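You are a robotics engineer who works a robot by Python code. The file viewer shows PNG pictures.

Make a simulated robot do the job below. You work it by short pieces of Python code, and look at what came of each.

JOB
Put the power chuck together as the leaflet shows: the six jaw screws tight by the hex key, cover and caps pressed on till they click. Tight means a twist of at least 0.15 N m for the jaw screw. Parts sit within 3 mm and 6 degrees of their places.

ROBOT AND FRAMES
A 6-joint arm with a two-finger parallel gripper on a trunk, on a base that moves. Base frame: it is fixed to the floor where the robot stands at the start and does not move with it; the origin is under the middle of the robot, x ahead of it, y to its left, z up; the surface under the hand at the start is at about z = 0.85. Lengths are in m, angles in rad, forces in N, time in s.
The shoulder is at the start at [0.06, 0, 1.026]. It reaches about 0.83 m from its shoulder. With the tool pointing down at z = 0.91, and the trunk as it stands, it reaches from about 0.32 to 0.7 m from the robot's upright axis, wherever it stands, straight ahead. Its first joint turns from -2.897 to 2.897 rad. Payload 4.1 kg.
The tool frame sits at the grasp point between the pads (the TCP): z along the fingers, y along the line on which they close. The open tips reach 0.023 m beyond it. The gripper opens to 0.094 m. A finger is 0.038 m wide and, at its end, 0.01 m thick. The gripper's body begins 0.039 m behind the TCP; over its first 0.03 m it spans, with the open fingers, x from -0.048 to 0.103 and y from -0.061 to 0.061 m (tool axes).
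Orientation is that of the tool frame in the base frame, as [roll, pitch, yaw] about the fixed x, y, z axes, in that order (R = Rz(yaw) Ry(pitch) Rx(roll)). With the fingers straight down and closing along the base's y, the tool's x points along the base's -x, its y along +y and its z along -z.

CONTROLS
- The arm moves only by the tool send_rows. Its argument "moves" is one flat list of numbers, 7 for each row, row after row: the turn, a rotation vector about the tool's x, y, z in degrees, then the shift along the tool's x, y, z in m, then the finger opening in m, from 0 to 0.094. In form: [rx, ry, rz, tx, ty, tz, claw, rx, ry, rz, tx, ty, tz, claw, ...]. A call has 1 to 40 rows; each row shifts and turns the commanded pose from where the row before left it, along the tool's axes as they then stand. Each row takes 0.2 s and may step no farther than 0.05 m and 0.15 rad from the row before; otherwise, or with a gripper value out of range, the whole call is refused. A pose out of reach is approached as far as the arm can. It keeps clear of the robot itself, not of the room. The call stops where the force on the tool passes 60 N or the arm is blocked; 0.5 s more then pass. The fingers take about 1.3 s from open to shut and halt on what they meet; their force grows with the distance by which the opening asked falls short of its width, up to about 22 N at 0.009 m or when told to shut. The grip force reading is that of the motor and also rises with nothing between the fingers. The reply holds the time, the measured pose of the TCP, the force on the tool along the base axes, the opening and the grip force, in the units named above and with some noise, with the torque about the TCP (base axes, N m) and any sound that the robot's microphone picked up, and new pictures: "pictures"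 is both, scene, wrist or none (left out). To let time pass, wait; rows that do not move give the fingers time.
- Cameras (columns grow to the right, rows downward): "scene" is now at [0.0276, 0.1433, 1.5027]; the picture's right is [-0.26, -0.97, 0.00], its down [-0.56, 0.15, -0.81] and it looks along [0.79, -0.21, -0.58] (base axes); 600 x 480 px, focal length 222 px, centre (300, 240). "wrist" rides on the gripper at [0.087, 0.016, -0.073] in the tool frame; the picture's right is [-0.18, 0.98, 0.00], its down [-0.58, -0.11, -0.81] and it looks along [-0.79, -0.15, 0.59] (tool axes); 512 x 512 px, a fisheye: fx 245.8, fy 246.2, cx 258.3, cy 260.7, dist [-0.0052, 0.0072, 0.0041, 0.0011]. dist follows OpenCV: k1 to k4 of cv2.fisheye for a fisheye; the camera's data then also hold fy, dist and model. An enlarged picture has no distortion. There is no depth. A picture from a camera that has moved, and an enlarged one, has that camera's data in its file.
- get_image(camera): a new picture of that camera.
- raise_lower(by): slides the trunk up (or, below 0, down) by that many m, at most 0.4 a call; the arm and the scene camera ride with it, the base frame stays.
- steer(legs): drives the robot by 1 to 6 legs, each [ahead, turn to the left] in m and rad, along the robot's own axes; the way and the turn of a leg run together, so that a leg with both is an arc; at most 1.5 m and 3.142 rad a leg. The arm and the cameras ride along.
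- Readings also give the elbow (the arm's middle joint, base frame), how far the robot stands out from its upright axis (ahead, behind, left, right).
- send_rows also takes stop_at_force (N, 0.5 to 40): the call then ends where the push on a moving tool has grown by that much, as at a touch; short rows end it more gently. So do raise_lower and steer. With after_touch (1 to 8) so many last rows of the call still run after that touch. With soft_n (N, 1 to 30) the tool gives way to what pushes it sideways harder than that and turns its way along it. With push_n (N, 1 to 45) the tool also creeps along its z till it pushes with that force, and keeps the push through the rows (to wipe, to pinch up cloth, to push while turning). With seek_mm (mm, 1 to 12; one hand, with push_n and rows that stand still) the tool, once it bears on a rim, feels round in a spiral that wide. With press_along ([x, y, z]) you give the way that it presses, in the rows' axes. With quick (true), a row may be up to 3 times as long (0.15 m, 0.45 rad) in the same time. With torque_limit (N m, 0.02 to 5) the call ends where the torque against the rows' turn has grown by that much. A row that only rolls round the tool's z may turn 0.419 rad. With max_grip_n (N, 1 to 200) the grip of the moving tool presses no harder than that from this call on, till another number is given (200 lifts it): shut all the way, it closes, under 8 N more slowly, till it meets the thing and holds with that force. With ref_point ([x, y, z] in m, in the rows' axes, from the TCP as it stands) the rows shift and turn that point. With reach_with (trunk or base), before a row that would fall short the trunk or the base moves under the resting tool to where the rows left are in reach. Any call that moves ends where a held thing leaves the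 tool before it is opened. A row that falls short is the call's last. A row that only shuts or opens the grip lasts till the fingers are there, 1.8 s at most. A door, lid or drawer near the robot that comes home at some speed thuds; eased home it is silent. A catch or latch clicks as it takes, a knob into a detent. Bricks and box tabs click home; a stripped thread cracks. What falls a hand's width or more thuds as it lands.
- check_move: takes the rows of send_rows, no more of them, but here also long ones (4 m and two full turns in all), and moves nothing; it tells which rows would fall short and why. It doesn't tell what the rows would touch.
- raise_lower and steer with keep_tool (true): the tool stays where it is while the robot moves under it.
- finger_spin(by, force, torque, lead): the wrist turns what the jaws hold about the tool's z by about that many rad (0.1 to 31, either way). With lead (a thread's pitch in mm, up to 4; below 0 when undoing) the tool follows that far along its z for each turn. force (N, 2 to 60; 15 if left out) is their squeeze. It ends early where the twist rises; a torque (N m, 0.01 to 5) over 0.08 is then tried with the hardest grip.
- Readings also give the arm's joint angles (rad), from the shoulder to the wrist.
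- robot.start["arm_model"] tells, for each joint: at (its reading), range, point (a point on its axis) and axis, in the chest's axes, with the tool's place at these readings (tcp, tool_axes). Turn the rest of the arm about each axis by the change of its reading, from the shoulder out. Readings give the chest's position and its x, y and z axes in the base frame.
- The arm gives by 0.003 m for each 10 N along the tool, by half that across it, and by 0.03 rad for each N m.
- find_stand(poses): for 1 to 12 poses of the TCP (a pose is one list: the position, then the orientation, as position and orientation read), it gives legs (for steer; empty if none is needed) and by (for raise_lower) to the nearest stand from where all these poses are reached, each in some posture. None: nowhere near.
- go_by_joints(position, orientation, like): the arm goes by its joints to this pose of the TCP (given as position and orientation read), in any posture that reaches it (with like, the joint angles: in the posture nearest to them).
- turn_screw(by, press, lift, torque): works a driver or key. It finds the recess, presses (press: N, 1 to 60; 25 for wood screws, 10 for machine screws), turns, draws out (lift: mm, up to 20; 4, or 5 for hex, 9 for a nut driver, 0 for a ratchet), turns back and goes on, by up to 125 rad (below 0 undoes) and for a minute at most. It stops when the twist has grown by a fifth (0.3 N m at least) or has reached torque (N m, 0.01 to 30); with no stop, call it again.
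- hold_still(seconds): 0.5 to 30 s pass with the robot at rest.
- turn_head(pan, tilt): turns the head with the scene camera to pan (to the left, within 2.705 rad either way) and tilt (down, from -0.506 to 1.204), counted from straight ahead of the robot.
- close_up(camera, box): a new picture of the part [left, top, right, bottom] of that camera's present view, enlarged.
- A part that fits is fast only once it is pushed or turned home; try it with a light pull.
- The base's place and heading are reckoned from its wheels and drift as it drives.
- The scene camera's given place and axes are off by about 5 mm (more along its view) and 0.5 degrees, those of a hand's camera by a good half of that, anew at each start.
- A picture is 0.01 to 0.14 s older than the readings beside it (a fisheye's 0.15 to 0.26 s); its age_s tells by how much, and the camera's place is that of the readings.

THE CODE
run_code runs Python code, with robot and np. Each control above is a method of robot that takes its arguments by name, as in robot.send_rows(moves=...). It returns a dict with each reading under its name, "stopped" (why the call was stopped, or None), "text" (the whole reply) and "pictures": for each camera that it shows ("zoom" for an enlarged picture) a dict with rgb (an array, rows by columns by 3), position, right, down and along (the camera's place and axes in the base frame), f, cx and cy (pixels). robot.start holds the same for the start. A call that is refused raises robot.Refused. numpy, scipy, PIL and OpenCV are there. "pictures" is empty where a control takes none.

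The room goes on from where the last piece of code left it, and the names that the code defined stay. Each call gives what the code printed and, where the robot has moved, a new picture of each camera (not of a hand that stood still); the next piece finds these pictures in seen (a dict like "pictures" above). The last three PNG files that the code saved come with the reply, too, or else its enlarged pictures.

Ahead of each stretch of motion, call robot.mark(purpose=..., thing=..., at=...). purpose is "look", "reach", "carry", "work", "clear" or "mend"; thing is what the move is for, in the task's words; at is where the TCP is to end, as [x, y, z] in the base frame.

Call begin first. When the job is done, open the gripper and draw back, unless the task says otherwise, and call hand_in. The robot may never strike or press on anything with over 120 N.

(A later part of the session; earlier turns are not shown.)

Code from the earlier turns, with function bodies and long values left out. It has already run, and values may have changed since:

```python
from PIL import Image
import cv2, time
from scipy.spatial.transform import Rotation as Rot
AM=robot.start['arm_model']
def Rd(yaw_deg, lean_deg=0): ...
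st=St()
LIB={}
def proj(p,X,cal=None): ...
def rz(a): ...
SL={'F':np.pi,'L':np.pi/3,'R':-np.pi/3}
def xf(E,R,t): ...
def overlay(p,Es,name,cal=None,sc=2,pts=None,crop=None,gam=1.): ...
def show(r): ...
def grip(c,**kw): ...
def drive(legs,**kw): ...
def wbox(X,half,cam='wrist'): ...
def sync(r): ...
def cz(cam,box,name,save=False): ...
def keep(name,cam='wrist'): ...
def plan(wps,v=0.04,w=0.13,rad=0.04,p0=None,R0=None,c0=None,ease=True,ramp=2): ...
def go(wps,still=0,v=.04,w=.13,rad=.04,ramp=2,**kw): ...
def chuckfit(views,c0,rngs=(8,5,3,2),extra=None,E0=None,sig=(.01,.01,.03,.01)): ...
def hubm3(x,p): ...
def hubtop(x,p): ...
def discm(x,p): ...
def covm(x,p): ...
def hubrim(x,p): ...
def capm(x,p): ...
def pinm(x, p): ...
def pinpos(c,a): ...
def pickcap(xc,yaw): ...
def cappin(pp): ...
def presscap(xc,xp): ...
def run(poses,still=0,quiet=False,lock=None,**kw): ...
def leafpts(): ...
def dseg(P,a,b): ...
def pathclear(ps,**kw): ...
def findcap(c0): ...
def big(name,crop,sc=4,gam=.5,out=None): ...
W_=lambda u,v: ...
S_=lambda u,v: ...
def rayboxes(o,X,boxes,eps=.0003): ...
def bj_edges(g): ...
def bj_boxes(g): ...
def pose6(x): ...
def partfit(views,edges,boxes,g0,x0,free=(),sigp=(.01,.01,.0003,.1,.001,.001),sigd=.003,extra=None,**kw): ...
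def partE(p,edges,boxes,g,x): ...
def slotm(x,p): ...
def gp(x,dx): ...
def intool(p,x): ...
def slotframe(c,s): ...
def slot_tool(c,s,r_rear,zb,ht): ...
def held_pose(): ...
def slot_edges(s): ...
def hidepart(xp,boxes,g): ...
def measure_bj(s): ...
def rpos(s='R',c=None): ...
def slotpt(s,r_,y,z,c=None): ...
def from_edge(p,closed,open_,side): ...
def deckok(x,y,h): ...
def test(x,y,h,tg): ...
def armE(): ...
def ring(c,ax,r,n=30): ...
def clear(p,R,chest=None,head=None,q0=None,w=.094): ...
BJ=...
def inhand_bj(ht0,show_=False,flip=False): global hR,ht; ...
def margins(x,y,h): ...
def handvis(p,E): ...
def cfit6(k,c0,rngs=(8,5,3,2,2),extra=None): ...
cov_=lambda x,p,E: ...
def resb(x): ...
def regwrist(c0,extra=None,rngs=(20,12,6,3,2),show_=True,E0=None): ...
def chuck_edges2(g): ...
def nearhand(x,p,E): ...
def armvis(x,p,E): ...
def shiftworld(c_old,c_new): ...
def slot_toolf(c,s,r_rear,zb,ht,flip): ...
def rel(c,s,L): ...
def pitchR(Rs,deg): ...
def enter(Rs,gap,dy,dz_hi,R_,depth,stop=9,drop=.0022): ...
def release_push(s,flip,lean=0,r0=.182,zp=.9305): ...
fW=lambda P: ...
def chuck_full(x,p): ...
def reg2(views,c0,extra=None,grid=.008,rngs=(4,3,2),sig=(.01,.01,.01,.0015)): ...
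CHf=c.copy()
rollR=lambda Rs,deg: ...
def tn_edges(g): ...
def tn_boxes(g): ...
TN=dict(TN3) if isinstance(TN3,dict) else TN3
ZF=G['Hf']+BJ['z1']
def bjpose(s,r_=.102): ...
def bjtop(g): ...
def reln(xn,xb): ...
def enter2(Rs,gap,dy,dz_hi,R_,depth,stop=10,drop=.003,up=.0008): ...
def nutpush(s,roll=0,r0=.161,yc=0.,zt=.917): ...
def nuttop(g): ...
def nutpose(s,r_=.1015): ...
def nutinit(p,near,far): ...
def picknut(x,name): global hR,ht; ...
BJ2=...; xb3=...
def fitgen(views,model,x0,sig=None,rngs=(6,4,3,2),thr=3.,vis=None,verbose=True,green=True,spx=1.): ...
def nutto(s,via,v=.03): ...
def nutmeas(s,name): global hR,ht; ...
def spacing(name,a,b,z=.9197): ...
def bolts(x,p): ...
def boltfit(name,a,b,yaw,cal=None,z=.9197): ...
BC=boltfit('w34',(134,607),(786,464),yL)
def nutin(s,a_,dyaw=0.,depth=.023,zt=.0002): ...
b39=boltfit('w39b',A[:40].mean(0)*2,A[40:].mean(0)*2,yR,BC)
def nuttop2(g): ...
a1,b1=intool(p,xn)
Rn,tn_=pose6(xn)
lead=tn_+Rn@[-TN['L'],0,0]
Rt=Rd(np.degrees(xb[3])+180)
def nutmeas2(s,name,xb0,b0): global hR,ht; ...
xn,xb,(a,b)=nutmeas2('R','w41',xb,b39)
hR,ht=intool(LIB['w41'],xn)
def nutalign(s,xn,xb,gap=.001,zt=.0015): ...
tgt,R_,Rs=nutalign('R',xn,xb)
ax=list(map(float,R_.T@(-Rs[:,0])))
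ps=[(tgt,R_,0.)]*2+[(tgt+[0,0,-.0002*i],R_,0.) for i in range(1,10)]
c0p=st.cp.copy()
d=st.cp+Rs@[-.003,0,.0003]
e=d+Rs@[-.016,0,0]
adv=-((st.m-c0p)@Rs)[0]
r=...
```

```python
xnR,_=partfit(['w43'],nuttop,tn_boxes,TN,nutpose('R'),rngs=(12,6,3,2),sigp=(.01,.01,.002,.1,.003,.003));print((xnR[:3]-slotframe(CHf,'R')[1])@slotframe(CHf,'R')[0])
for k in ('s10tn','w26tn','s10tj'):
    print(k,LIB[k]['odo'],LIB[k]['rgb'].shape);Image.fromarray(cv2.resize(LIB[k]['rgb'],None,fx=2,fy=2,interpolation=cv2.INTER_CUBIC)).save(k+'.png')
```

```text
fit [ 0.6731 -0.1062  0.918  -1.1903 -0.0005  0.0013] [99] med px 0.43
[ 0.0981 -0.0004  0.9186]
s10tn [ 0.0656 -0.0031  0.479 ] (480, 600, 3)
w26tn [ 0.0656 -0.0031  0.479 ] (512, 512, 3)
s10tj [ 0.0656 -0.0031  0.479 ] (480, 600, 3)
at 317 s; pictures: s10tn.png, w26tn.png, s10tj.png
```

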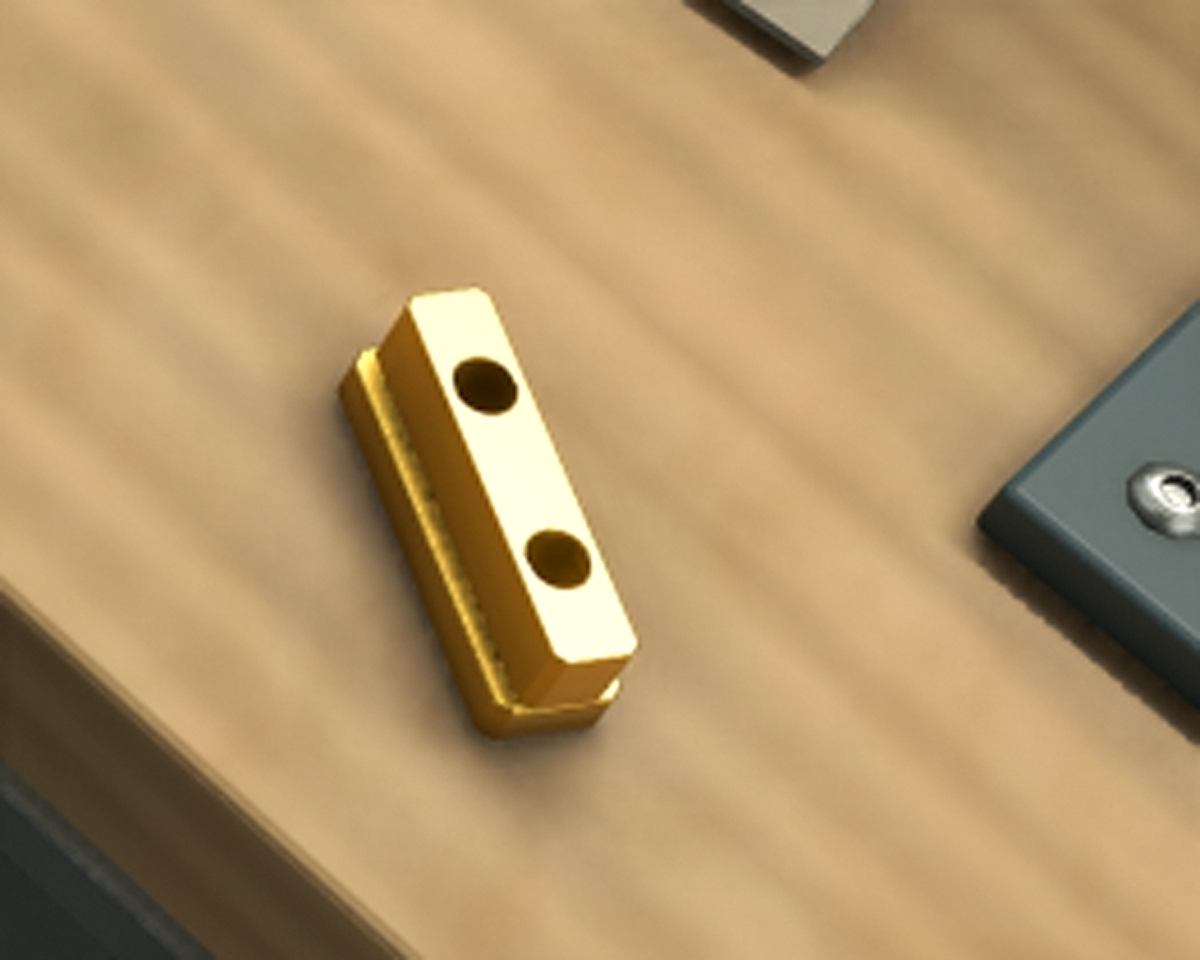

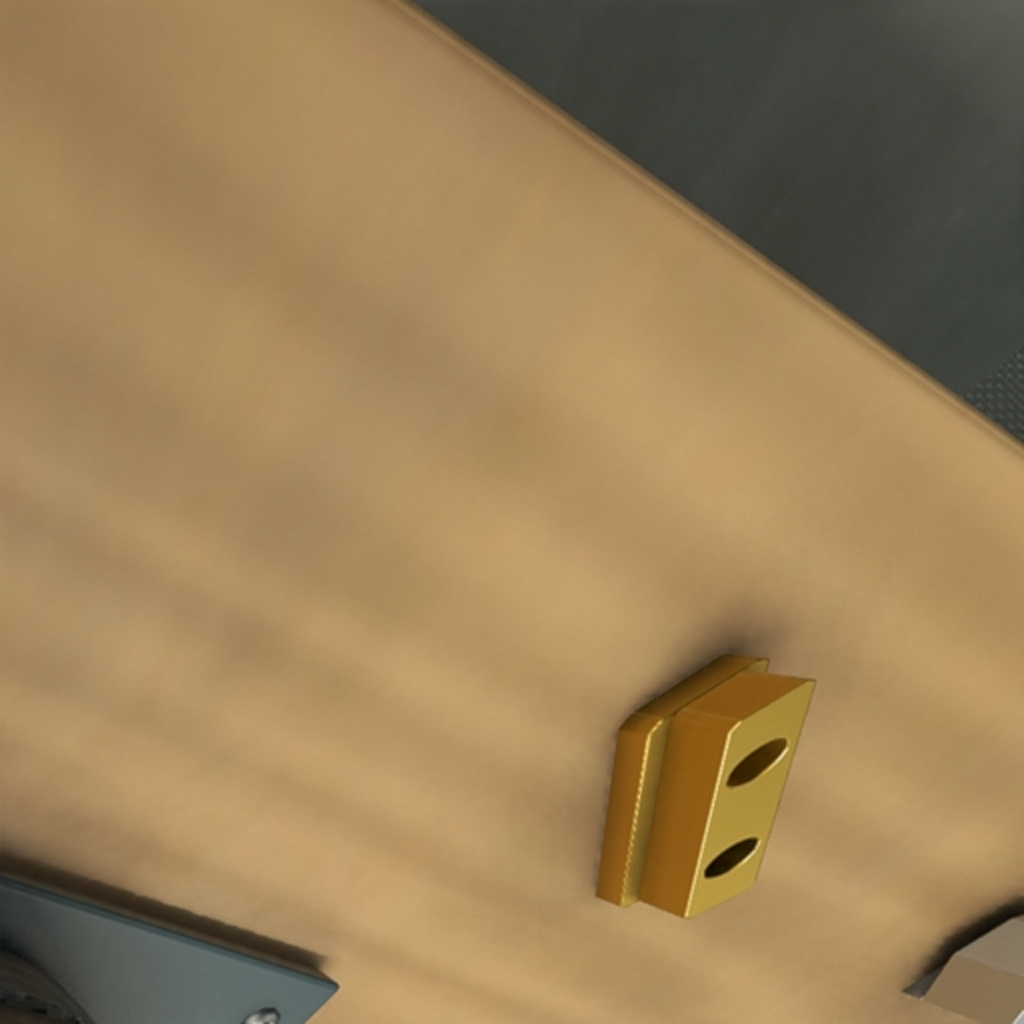

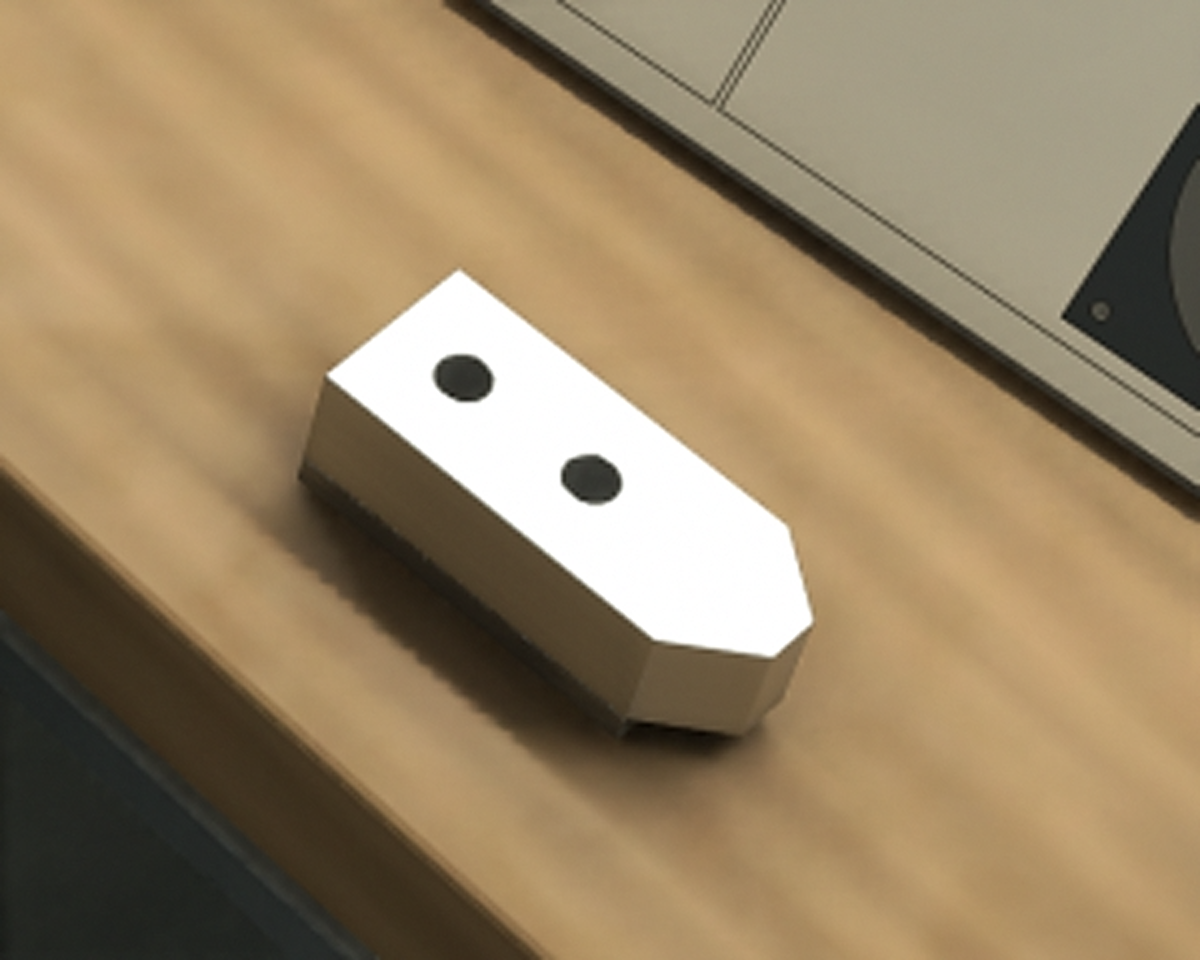

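```python
print(AM['range'])
tn2=nutinit(LIB['s10tn'],(279,279.5),(242.5,193));print(tn2,np.degrees(tn2[3]))
tn2,_=partfit(['s10tn'],tn_edges,tn_boxes,TN,tn2,rngs=(6,4,3,2));
def chestat(d):
    h=st.r['robot x, y, heading'][2];return np.array(st.r['chest position'])+d*np.array([np.cos(h),np.sin(h),0])
RF=Rd(np.degrees(CHf[2]))
for d in (-.35,-.40,-.43,-.46):
    c=chestat(d);print(d,[ (clear(slotpt('F',r_,0,.95),RF,chest=c,q0=[.4,.6,0,1.9,0,.6,-2.9])[2],np.round(clear(slotpt('F',r_,0,.95),RF,chest=c,q0=[.4,.6,0,1.9,0,.6,-2.9])[3][6],3)) for r_ in (.165,.12,.07)],
      clear([.52,.355,.875],Rd(270),chest=c,w=.05)[:3],clear([.52,.355,.93],Rd(270),chest=c,w=.05)[:3])
```

```text
[[-2.86234, 2.86234], [-1.46608, 2.05949], [0.0, 0.0], [0.03491, 2.56563], [-2.86234, 2.86234], [-2.00713, 2.00713], [-3.00197, 3.00197]]
hole spacing 0.025987009879840737
[0.5097 0.1946 0.8503 0.872  0.     0.    ] 49.96391553289454
fit [ 0.5096  0.1946  0.8503  0.874  -0.      0.0001] [159] med px 0.24
-0.35 [(0.0011, np.float64(-3.002)), (0.0025, np.float64(-3.002)), (0.0041, np.float64(-3.002))] (0.04, 'fing', 0.0) (0.061, 'fing', 0.0)
-0.4 [(0.0, np.float64(-2.956)), (0.0, np.float64(-2.975)), (0.0, np.float64(-2.991))] (0.04, 'fing', 0.0) (0.061, 'fing', 0.0)
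-0.43 [(0.0, np.float64(-2.925)), (0.0, np.float64(-2.946)), (0.0, np.float64(-2.964))] (0.04, 'fing', 0.0) (0.061, 'fing', 0.0)
-0.46 [(0.0, np.float64(-2.898)), (0.0, np.float64(-2.92)), (0.0, np.float64(-2.94))] (0.04, 'fing', 0.0) (0.061, 'fing', 0.0)
at 317 s; pictures: none, as the robot has not moved
```

```python
RsR=slotframe(CHf,'R')[0]
robot.mark(purpose='clear',thing='T-nut',at=[.70,-.12,1.0])
ps=plan([(st.cp+RsR@[.005,0,.008],),(st.cp+RsR@[.008,0,.06],Rd(125),.02)],v=.025,w=.12,ramp=1);r=run(ps)
robot.mark(purpose='reach',thing='T-nut',at=[.5025,.186,.883])
r=drive([[-.44,0]])
r=robot.hold_still(seconds=.5);sync(r)
p=keep('S15','scene')
cz('scene',wbox(np.r_[CHf[:2],.9],50,'scene'),'s15',save=True)
cz('scene',wbox([.49,.175,.86],22,'scene'),'s15tn')
```

```text
t 318.5 p [ 0.6834 -0.1314  1.0006] yaw 125.27 z-axis [ 0.0022 -0.0012 -1.    ] F [-0.2, 0.7, -0.1] T [0.03, -0.01, 0.0] w 0.0196 gf 0.1  
   cam-cmd [-0.3  1.7  0.6] tcp-cmd [-0.3  0.9  0.9] deg [-0.07 -0.13  0.27] q [1.372, 0.454, 0.0, 2.009, 0.003, 0.677, 0.07] chest z 1.1532
t 321.2 p [ 0.2979 -0.3315  1.0012] yaw 125.76 z-axis [ 0.0016 -0.0025 -1.    ] F [0.6, 0.2, -0.9] T [0.0, 0.01, -0.02] w 0.0196 gf 0.0  
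[-0.0195, -0.0445, 0.501] [-0.0177, -0.0458, 1.1528] [-0.583, 0.007]
at 322 s; pictures: scene, wrist, s15.png
```

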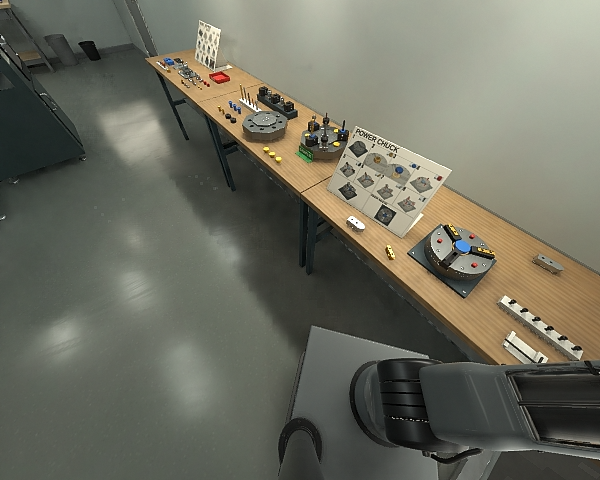

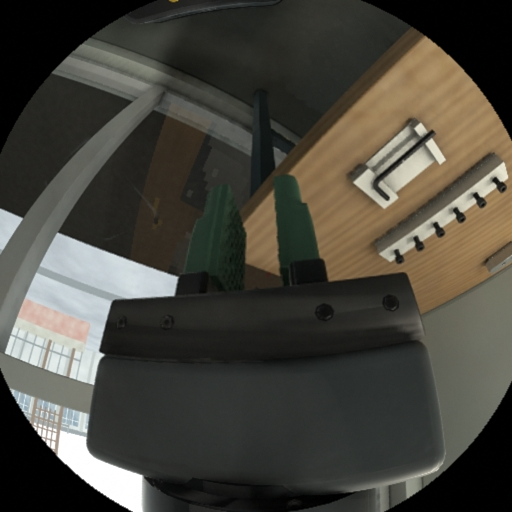

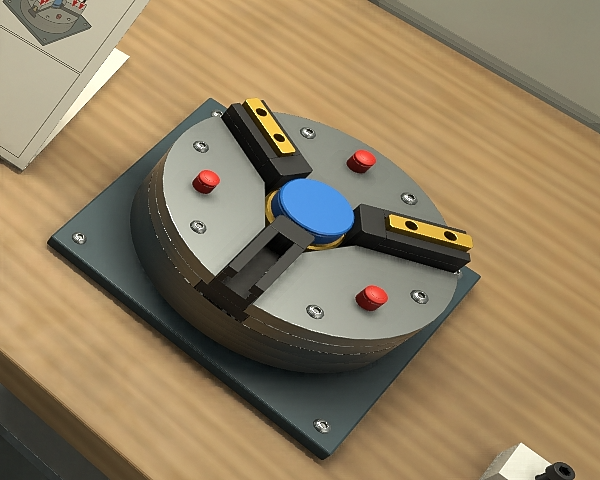

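```python
c=reg2(['s15'],CHf,grid=.012);p=LIB['s15'];overlay(p,[chuck_full(c,p)],'a',sc=2)
f_=shiftworld(CHf,c);CHf=c
p=LIB['s15tn'];best=None
x0=tn2.copy();A=proj(p,xf(nuttop(TN),*pose6(x0))[:,:3]);
x,_=partfit(['s15tn'],tn_edges,tn_boxes,TN,x0,rngs=(40,25,15,8,4,3,2));overlay(p,[partE(p,tn_edges,tn_boxes,TN,x)],'b',sc=2);tn2b=x
cz('wrist',[340,105,460,225],'w44key');cz('wrist',[370,140,512,282],'w44rack');big('w44key',(0,0,512,512),2,.7)
cz('scene',[490,285,590,365],'s15rack');cz('scene',wbox([.52,.355,.865],20,'scene'),'s15tj');
```

```text
fit [ 0.6433 -0.0065 -0.1494 -0.0005] [439] med px 0.25
fit [ 0.503   0.1919  0.8503  0.8816 -0.0001  0.0001] [95] med px 0.24
at 322 s; pictures: a.png, b.png, w44key.png
```

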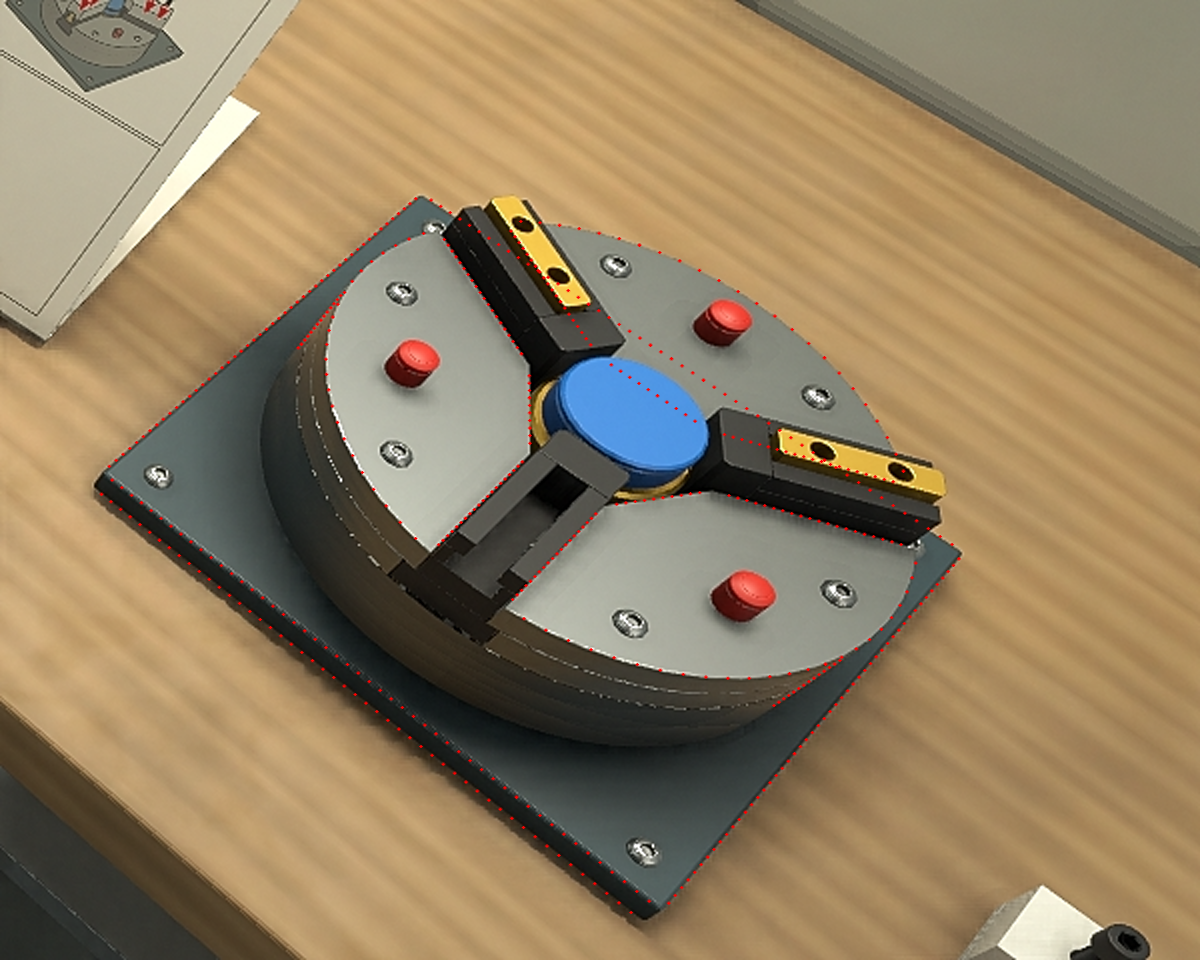

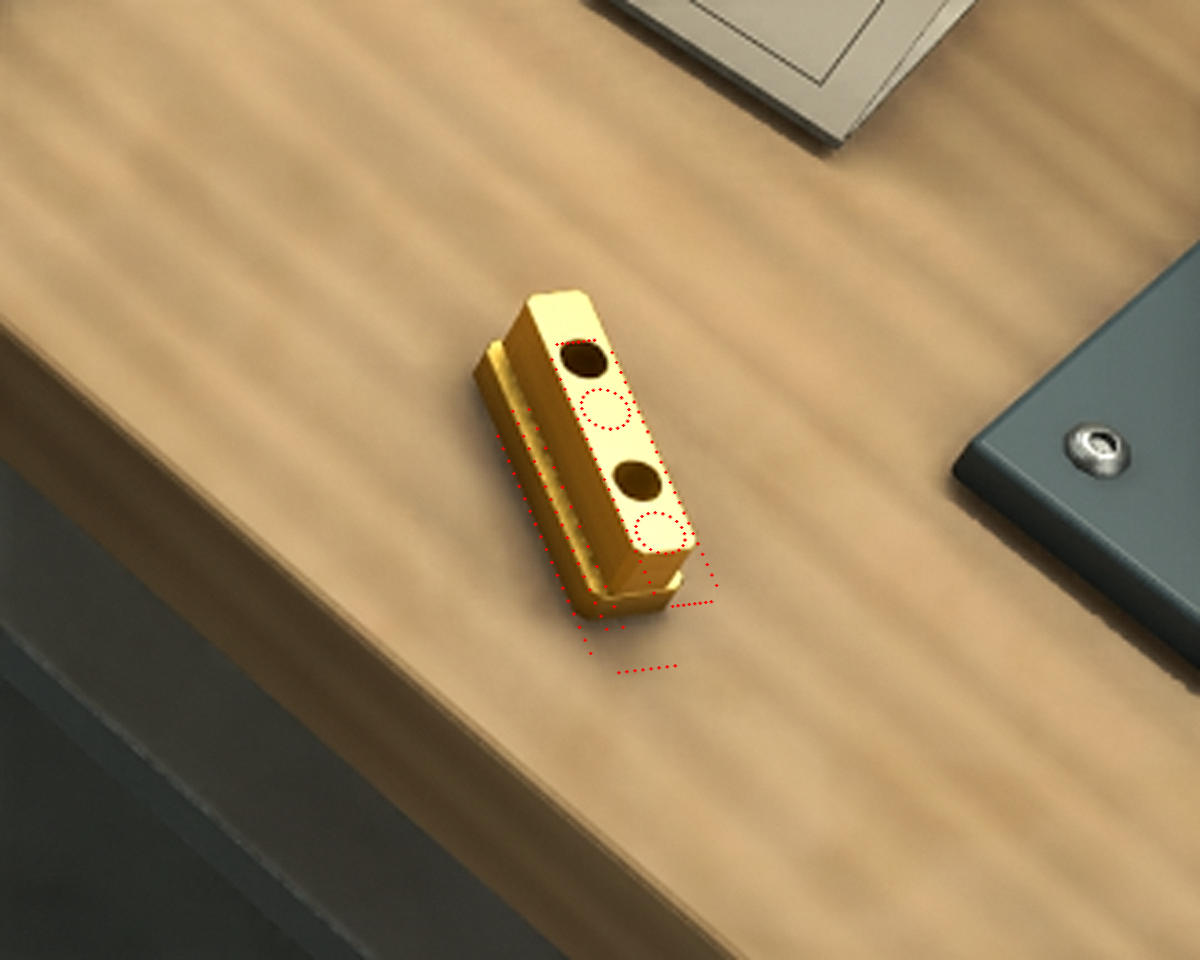

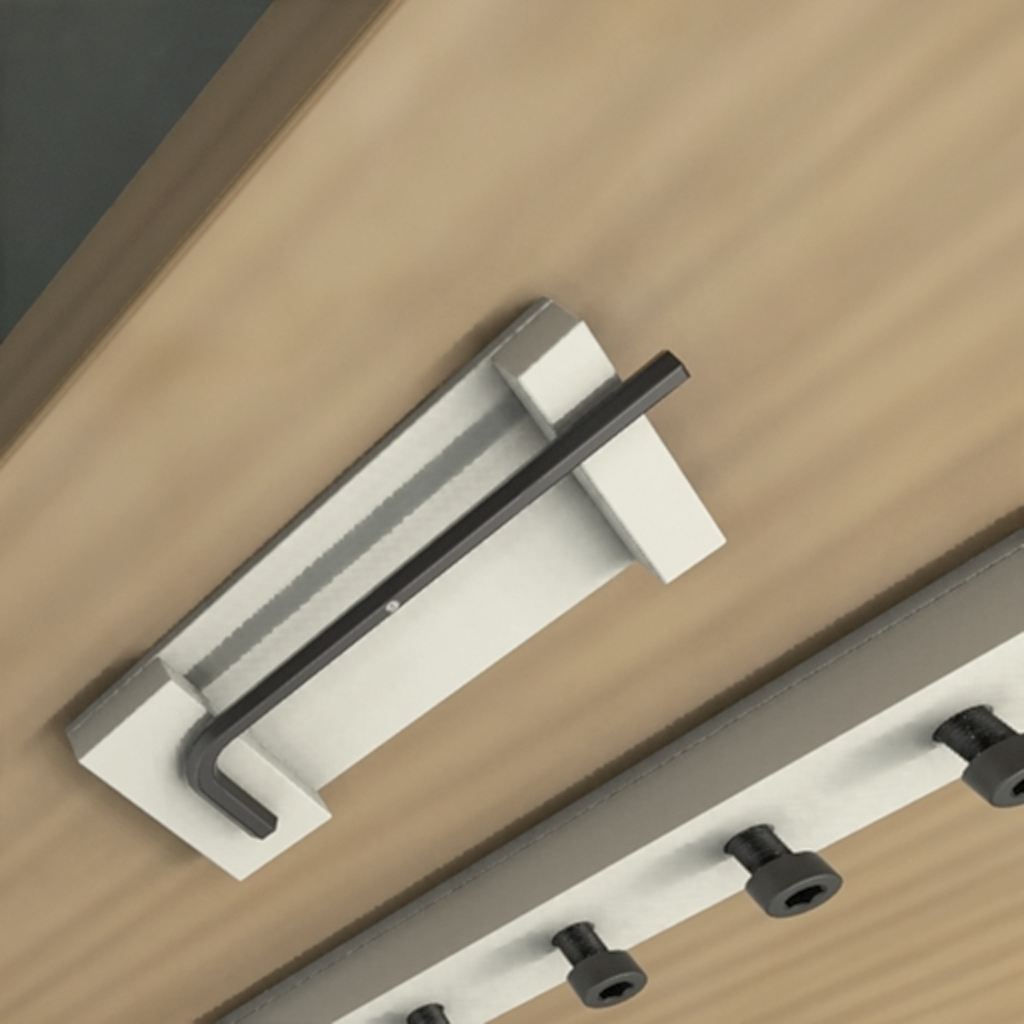

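```python
p=LIB['s15tn'];x0=nutinit(p,(318.5,240.5),(291.5,179))
tn2b,_=partfit(['s15tn'],tn_edges,tn_boxes,TN,x0,rngs=(4,3,2))
g2=gp(tn2b,-.011);Rp=Rd(np.degrees(tn2b[3])+180)
wps=[([.44,-.10,1.0],Rd(175),.03),([g2[0]-.008,g2[1]-.04,.95],Rd(220),.04),([g2[0],g2[1],.922],Rp,.04)]
ps=plan(wps,v=.04,w=.14,rad=.08);pathclear(ps)
robot.mark(purpose='reach',thing='T-nut',at=[g2[0],g2[1],.883])
r=run(ps,still=2)
cz('wrist',[150,30,380,260],'w45');p=LIB['w45']
x,_=partfit(['w45'],tn_edges,tn_boxes,TN,tn2b,rngs=(10,8,5,3,2),sigp=(.01,.01,.001,.1,.001,.001))
overlay(p,[partE(p,tn_edges,tn_boxes,TN,x)],'w45',sc=2)
```

```text
hole spacing 0.026299695557585136
fit [ 0.5099  0.2003  0.8503  0.8811 -0.0001  0.    ] [160] med px 0.24
min clearance (0.069, 'fing') ik err 0.0 end q [ 0.08  0.87  0.    1.54  0.    0.73 -0.46]
t 325.9 p [0.5048 0.192  0.9233] yaw 230.48 z-axis [ 0.0045  0.0059 -1.    ] F [0.0, -0.1, -0.5] T [0.01, 0.01, -0.01] w 0.04 gf 0.0  
   > mean force: [-0.17, 0.32, -0.05]
   cam-cmd [ 2.2 -0.3  1.9] tcp-cmd [2.8 0.7 1.4] deg [ 0.34 -0.26 -0.01] q [0.08, 0.869, 0.0, 1.541, 0.005, 0.726, -0.468] chest z 1.1528
fit [ 0.5093  0.201   0.85    0.8795 -0.0001  0.0002] [171] med px 0.21
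at 326 s; pictures: scene, wrist, w45.png
```

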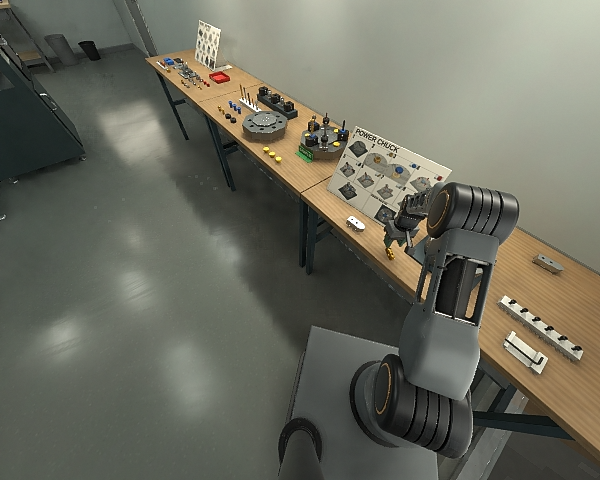

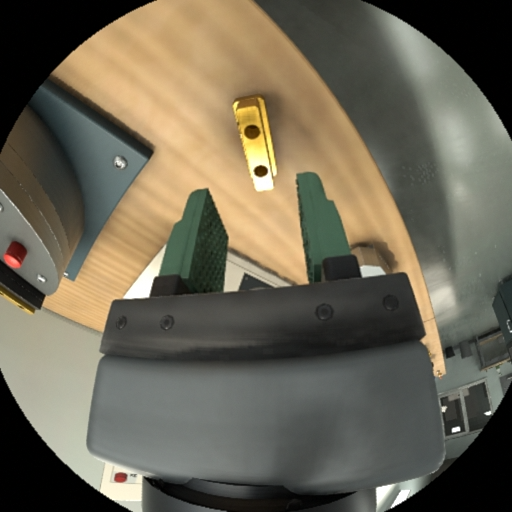

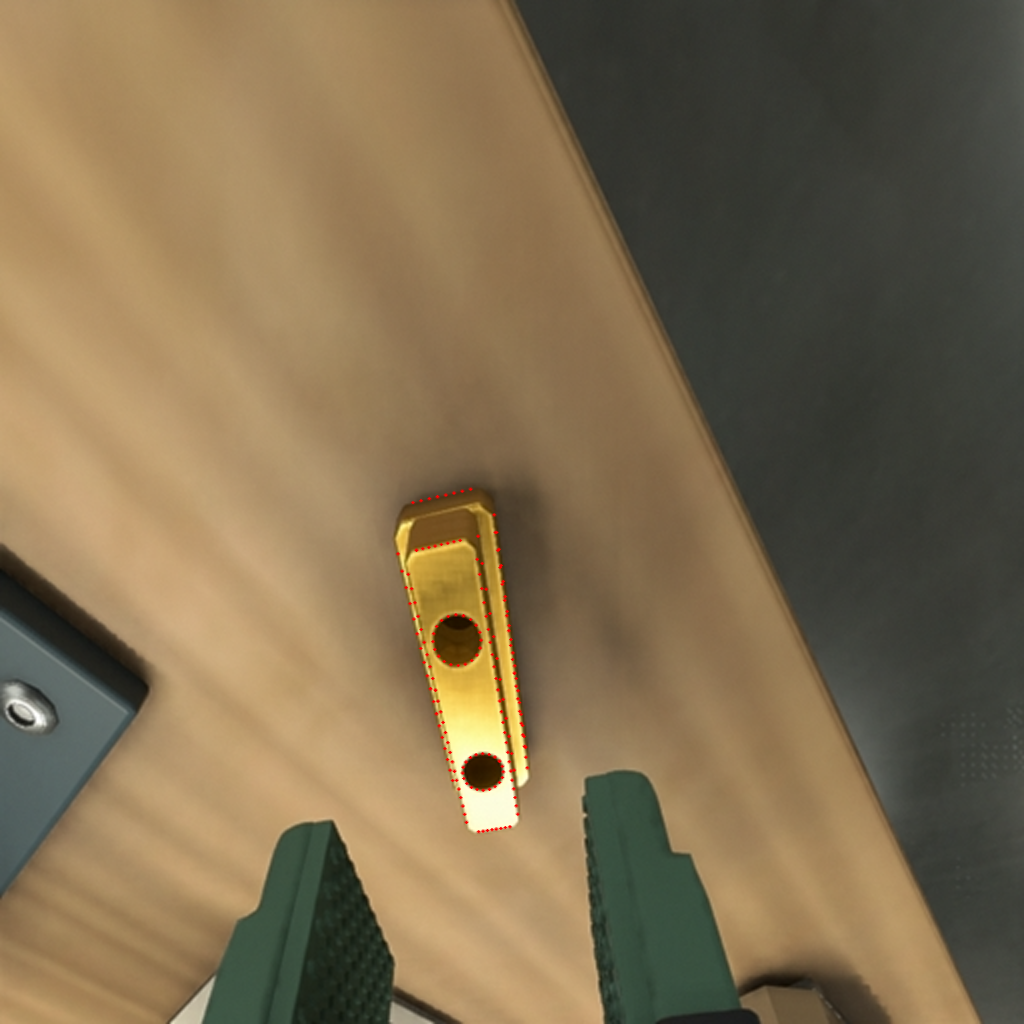

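```python
tn2b=x.copy();r=picknut(tn2b,'w46')
if .0105<r['gripper_width']<.013 and abs(ht[2]-.033)<.0016:
    pR,RR=slot_toolf(CHf,'F',.1015+.004+TN['L'],ZF+.0015,ht,False);Rs=slotframe(CHf,'F')[0]
    wps=[(st.cp+[0,0,.03],),([.47,.10,.95],Rd(295)),(pR+Rs@[.02,-.01,.003],Rd(345)),(pR,RR)]
    ps=plan(wps,v=.03,w=.13,rad=.03);pathclear(ps)
    robot.mark(purpose='carry',thing='T-nut',at=list(slotpt('F',.125,0,pR[2])))
    r=run(ps,still=3)
    Rl,tl=slotframe(CHf,'F');bF0=np.r_[slotpt('F',.0745,0,.9197),CHf[2]+SL['F']]
    p=cz('wrist',[90,10,390,310],'w47b');overlay(p,[bolts(np.r_[bF0,BC[4:]],0)],'a',sc=2)
```

```text
t 328.7 p [0.5022 0.1924 0.8831] yaw 230.49 z-axis [ 0.0019  0.0046 -1.    ] F [-0.5, -0.5, 0.6] T [0.02, -0.01, -0.07] w 0.0118 gf 22.5  
   > mean force: [0.17, 0.06, 0.76]
fit [ 0.5095  0.201   0.8505  0.8836 -0.0001  0.0003] [103] med px 0.19
[-0.0111 -0.0002  0.0327] [179.908   -0.2955 179.8668]
min clearance (0.068, 'hand') ik err 0.0 end q [ 0.43  0.68  0.    1.79  0.    0.67 -2.92]
t 331.3 p [0.4768 0.1183 0.9421] yaw 281.51 z-axis [ 0.0046 -0.0005 -1.    ] F [0.4, 0.3, -0.7] T [0.0, 0.02, -0.01] w 0.0 gf 17.5 STOP: stopped in row 11: the held thing left the tool; the commanded pose is now the measured one
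   cam-cmd [-18.8 102.5  -9.8] tcp-cmd [-18.3 103.1 -10.3] deg [  0.14  -0.25 -69.93] q [0.197, 0.707, 0.0, 1.791, -0.003, 0.642, -1.47] chest z 1.1528
at 331 s; pictures: scene, wrist, w46.png, a.png
```

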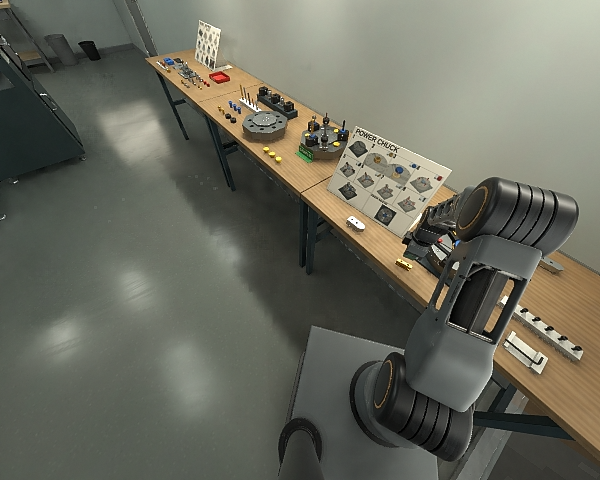

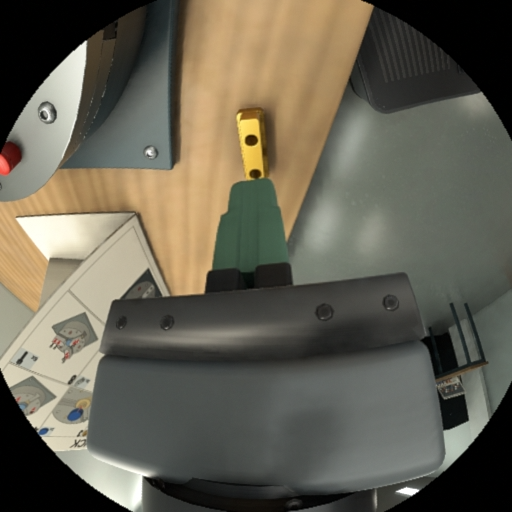

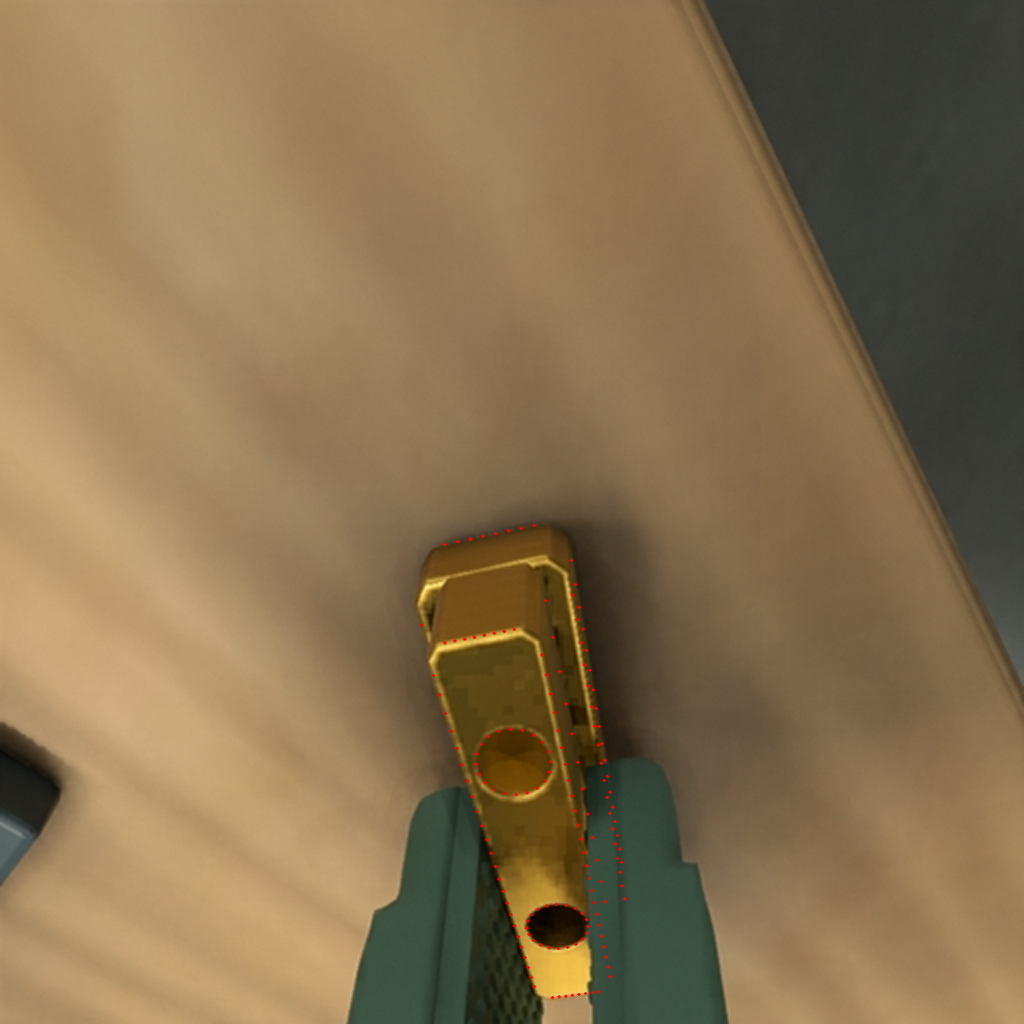

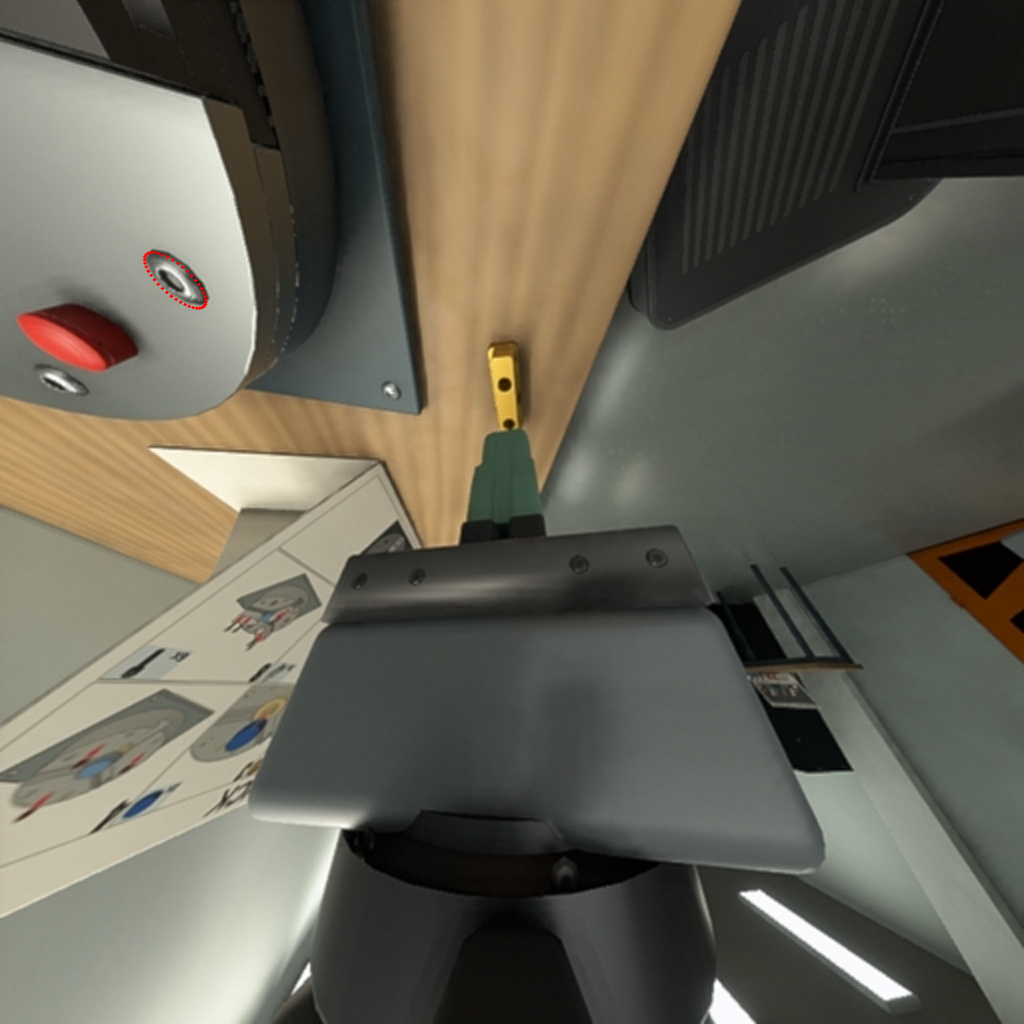

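```python
print(r['text'][-300:])
r=robot.hold_still(seconds=.5);sync(r);show(r)
p=cz('wrist',[190,80,320,210],'w48');big('w48',(0,0,512,512),2,.8)
p=cz('scene',[385,245,425,277],'s16',save=True)
```

```text
01]
stands out: [0.567, 0.255, 0.294, 0.268]
chest position: [-0.018, -0.0461, 1.1528]
chest axes: [[0.8792, 0.4764, 0.0002], [-0.4764, 0.8792, 0.0002], [-0.0001, -0.0003, 1.0]]
head pan, tilt: [0.248, 0.948]
stopped in row 11: the held thing left the tool; the commanded pose is now the measured one
t 331.8 p [0.4769 0.1188 0.942 ] yaw 281.50 z-axis [ 0.0044 -0.0008 -1.    ] F [0.4, 0.8, -0.1] T [-0.01, 0.01, -0.04] w 0.0 gf 16.7  
   > mean force: [0.12, -0.23, -0.13]
at 332 s; pictures: scene, wrist, w48.png, s16.png
```

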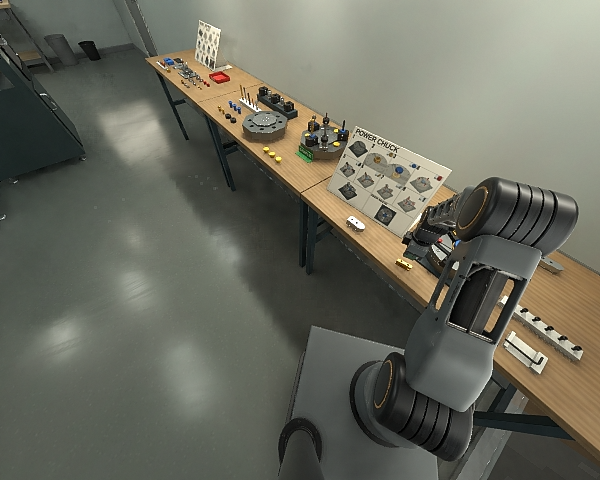

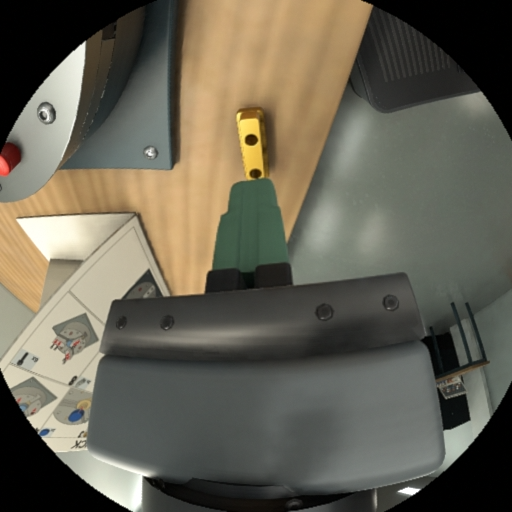

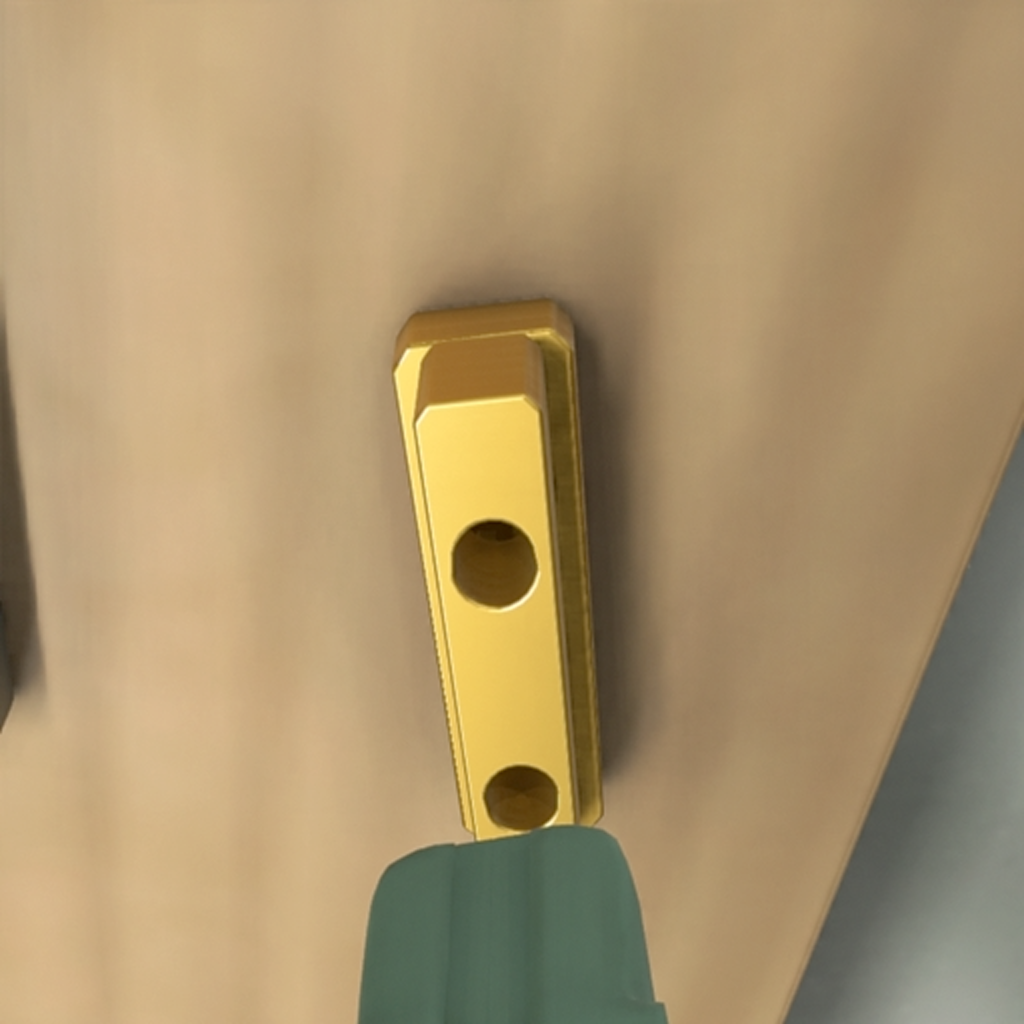

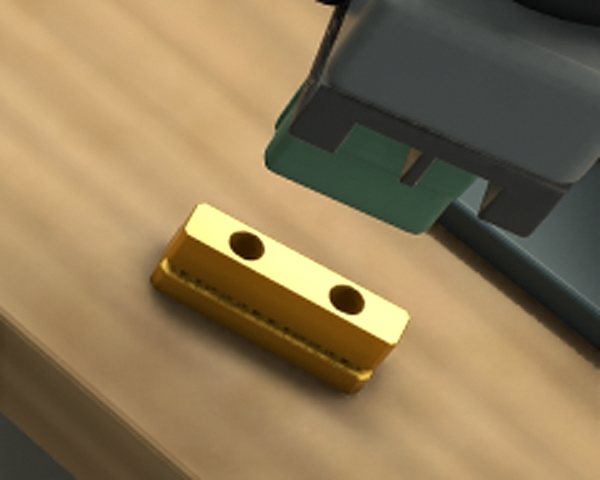

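```python
p=LIB['w48'];x0=nutinit(p,(247,282),(260,399))
x,_=partfit(['w48','s16'],tn_edges,tn_boxes,TN,x0,rngs=(6,4,3,2),sigp=(.01,.01,.001,.1,.001,.001))
x,_=partfit(['w48'],tn_edges,tn_boxes,TN,x0,rngs=(6,4,3,2),sigp=(.01,.01,.001,.1,.001,.001));print(np.degrees(x[3])+180)
g3=gp(x,-.0145);Rp=Rd(np.degrees(x[3])+180);z=x[2]+.0322
robot.mark(purpose='mend',thing='T-nut',at=[g3[0],g3[1],z])
r=go([([g3[0],g3[1],z+.035],Rp,.03),([g3[0],g3[1],z+.016],Rp,.03),([g3[0],g3[1],z],Rp,.028)],v=.011,ramp=1,quiet=True)
r=grip(0.,quiet=True);r=robot.hold_still(seconds=.5);show(r)
cz('wrist',[150,50,350,250],'w49');p=LIB['w49']
x,g=partfit(['w49'],tn_edges,tn_boxes,TN,x,rngs=(10,6,3,2),sigp=(.01,.01,.002,.1,.002,.002))
overlay(p,[partE(p,tn_edges,tn_boxes,TN,x)],'w49',sc=2);hR,ht=intool(p,x);print(ht,Rot.from_matrix(hR).as_euler('xyz',degrees=True))
```

```text
hole spacing 0.025866903720212286
fit [0.4773 0.1418 0.8505 1.6809 0.0009 0.0001] [153, 156] med px 0.28
fit [0.4774 0.1421 0.8499 1.681  0.001  0.0002] [147] med px 0.32
276.3148444488631
t 335.4 p [0.4783 0.1278 0.8822] yaw 276.68 z-axis [ 0.0008 -0.0021 -1.    ] F [0.0, -0.5, -0.4] T [0.0, 0.01, -0.02] w 0.0116 gf 21.9  
   > mean force: [-0.03, -0.17, 0.14]
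fit [ 0.4767  0.1427  0.8503  1.6906  0.0025 -0.0002] [97] med px 0.28
[-0.015  -0.0001  0.0318] [-179.8314    0.135   179.8124]
at 335 s; pictures: scene, wrist, w49.png
```

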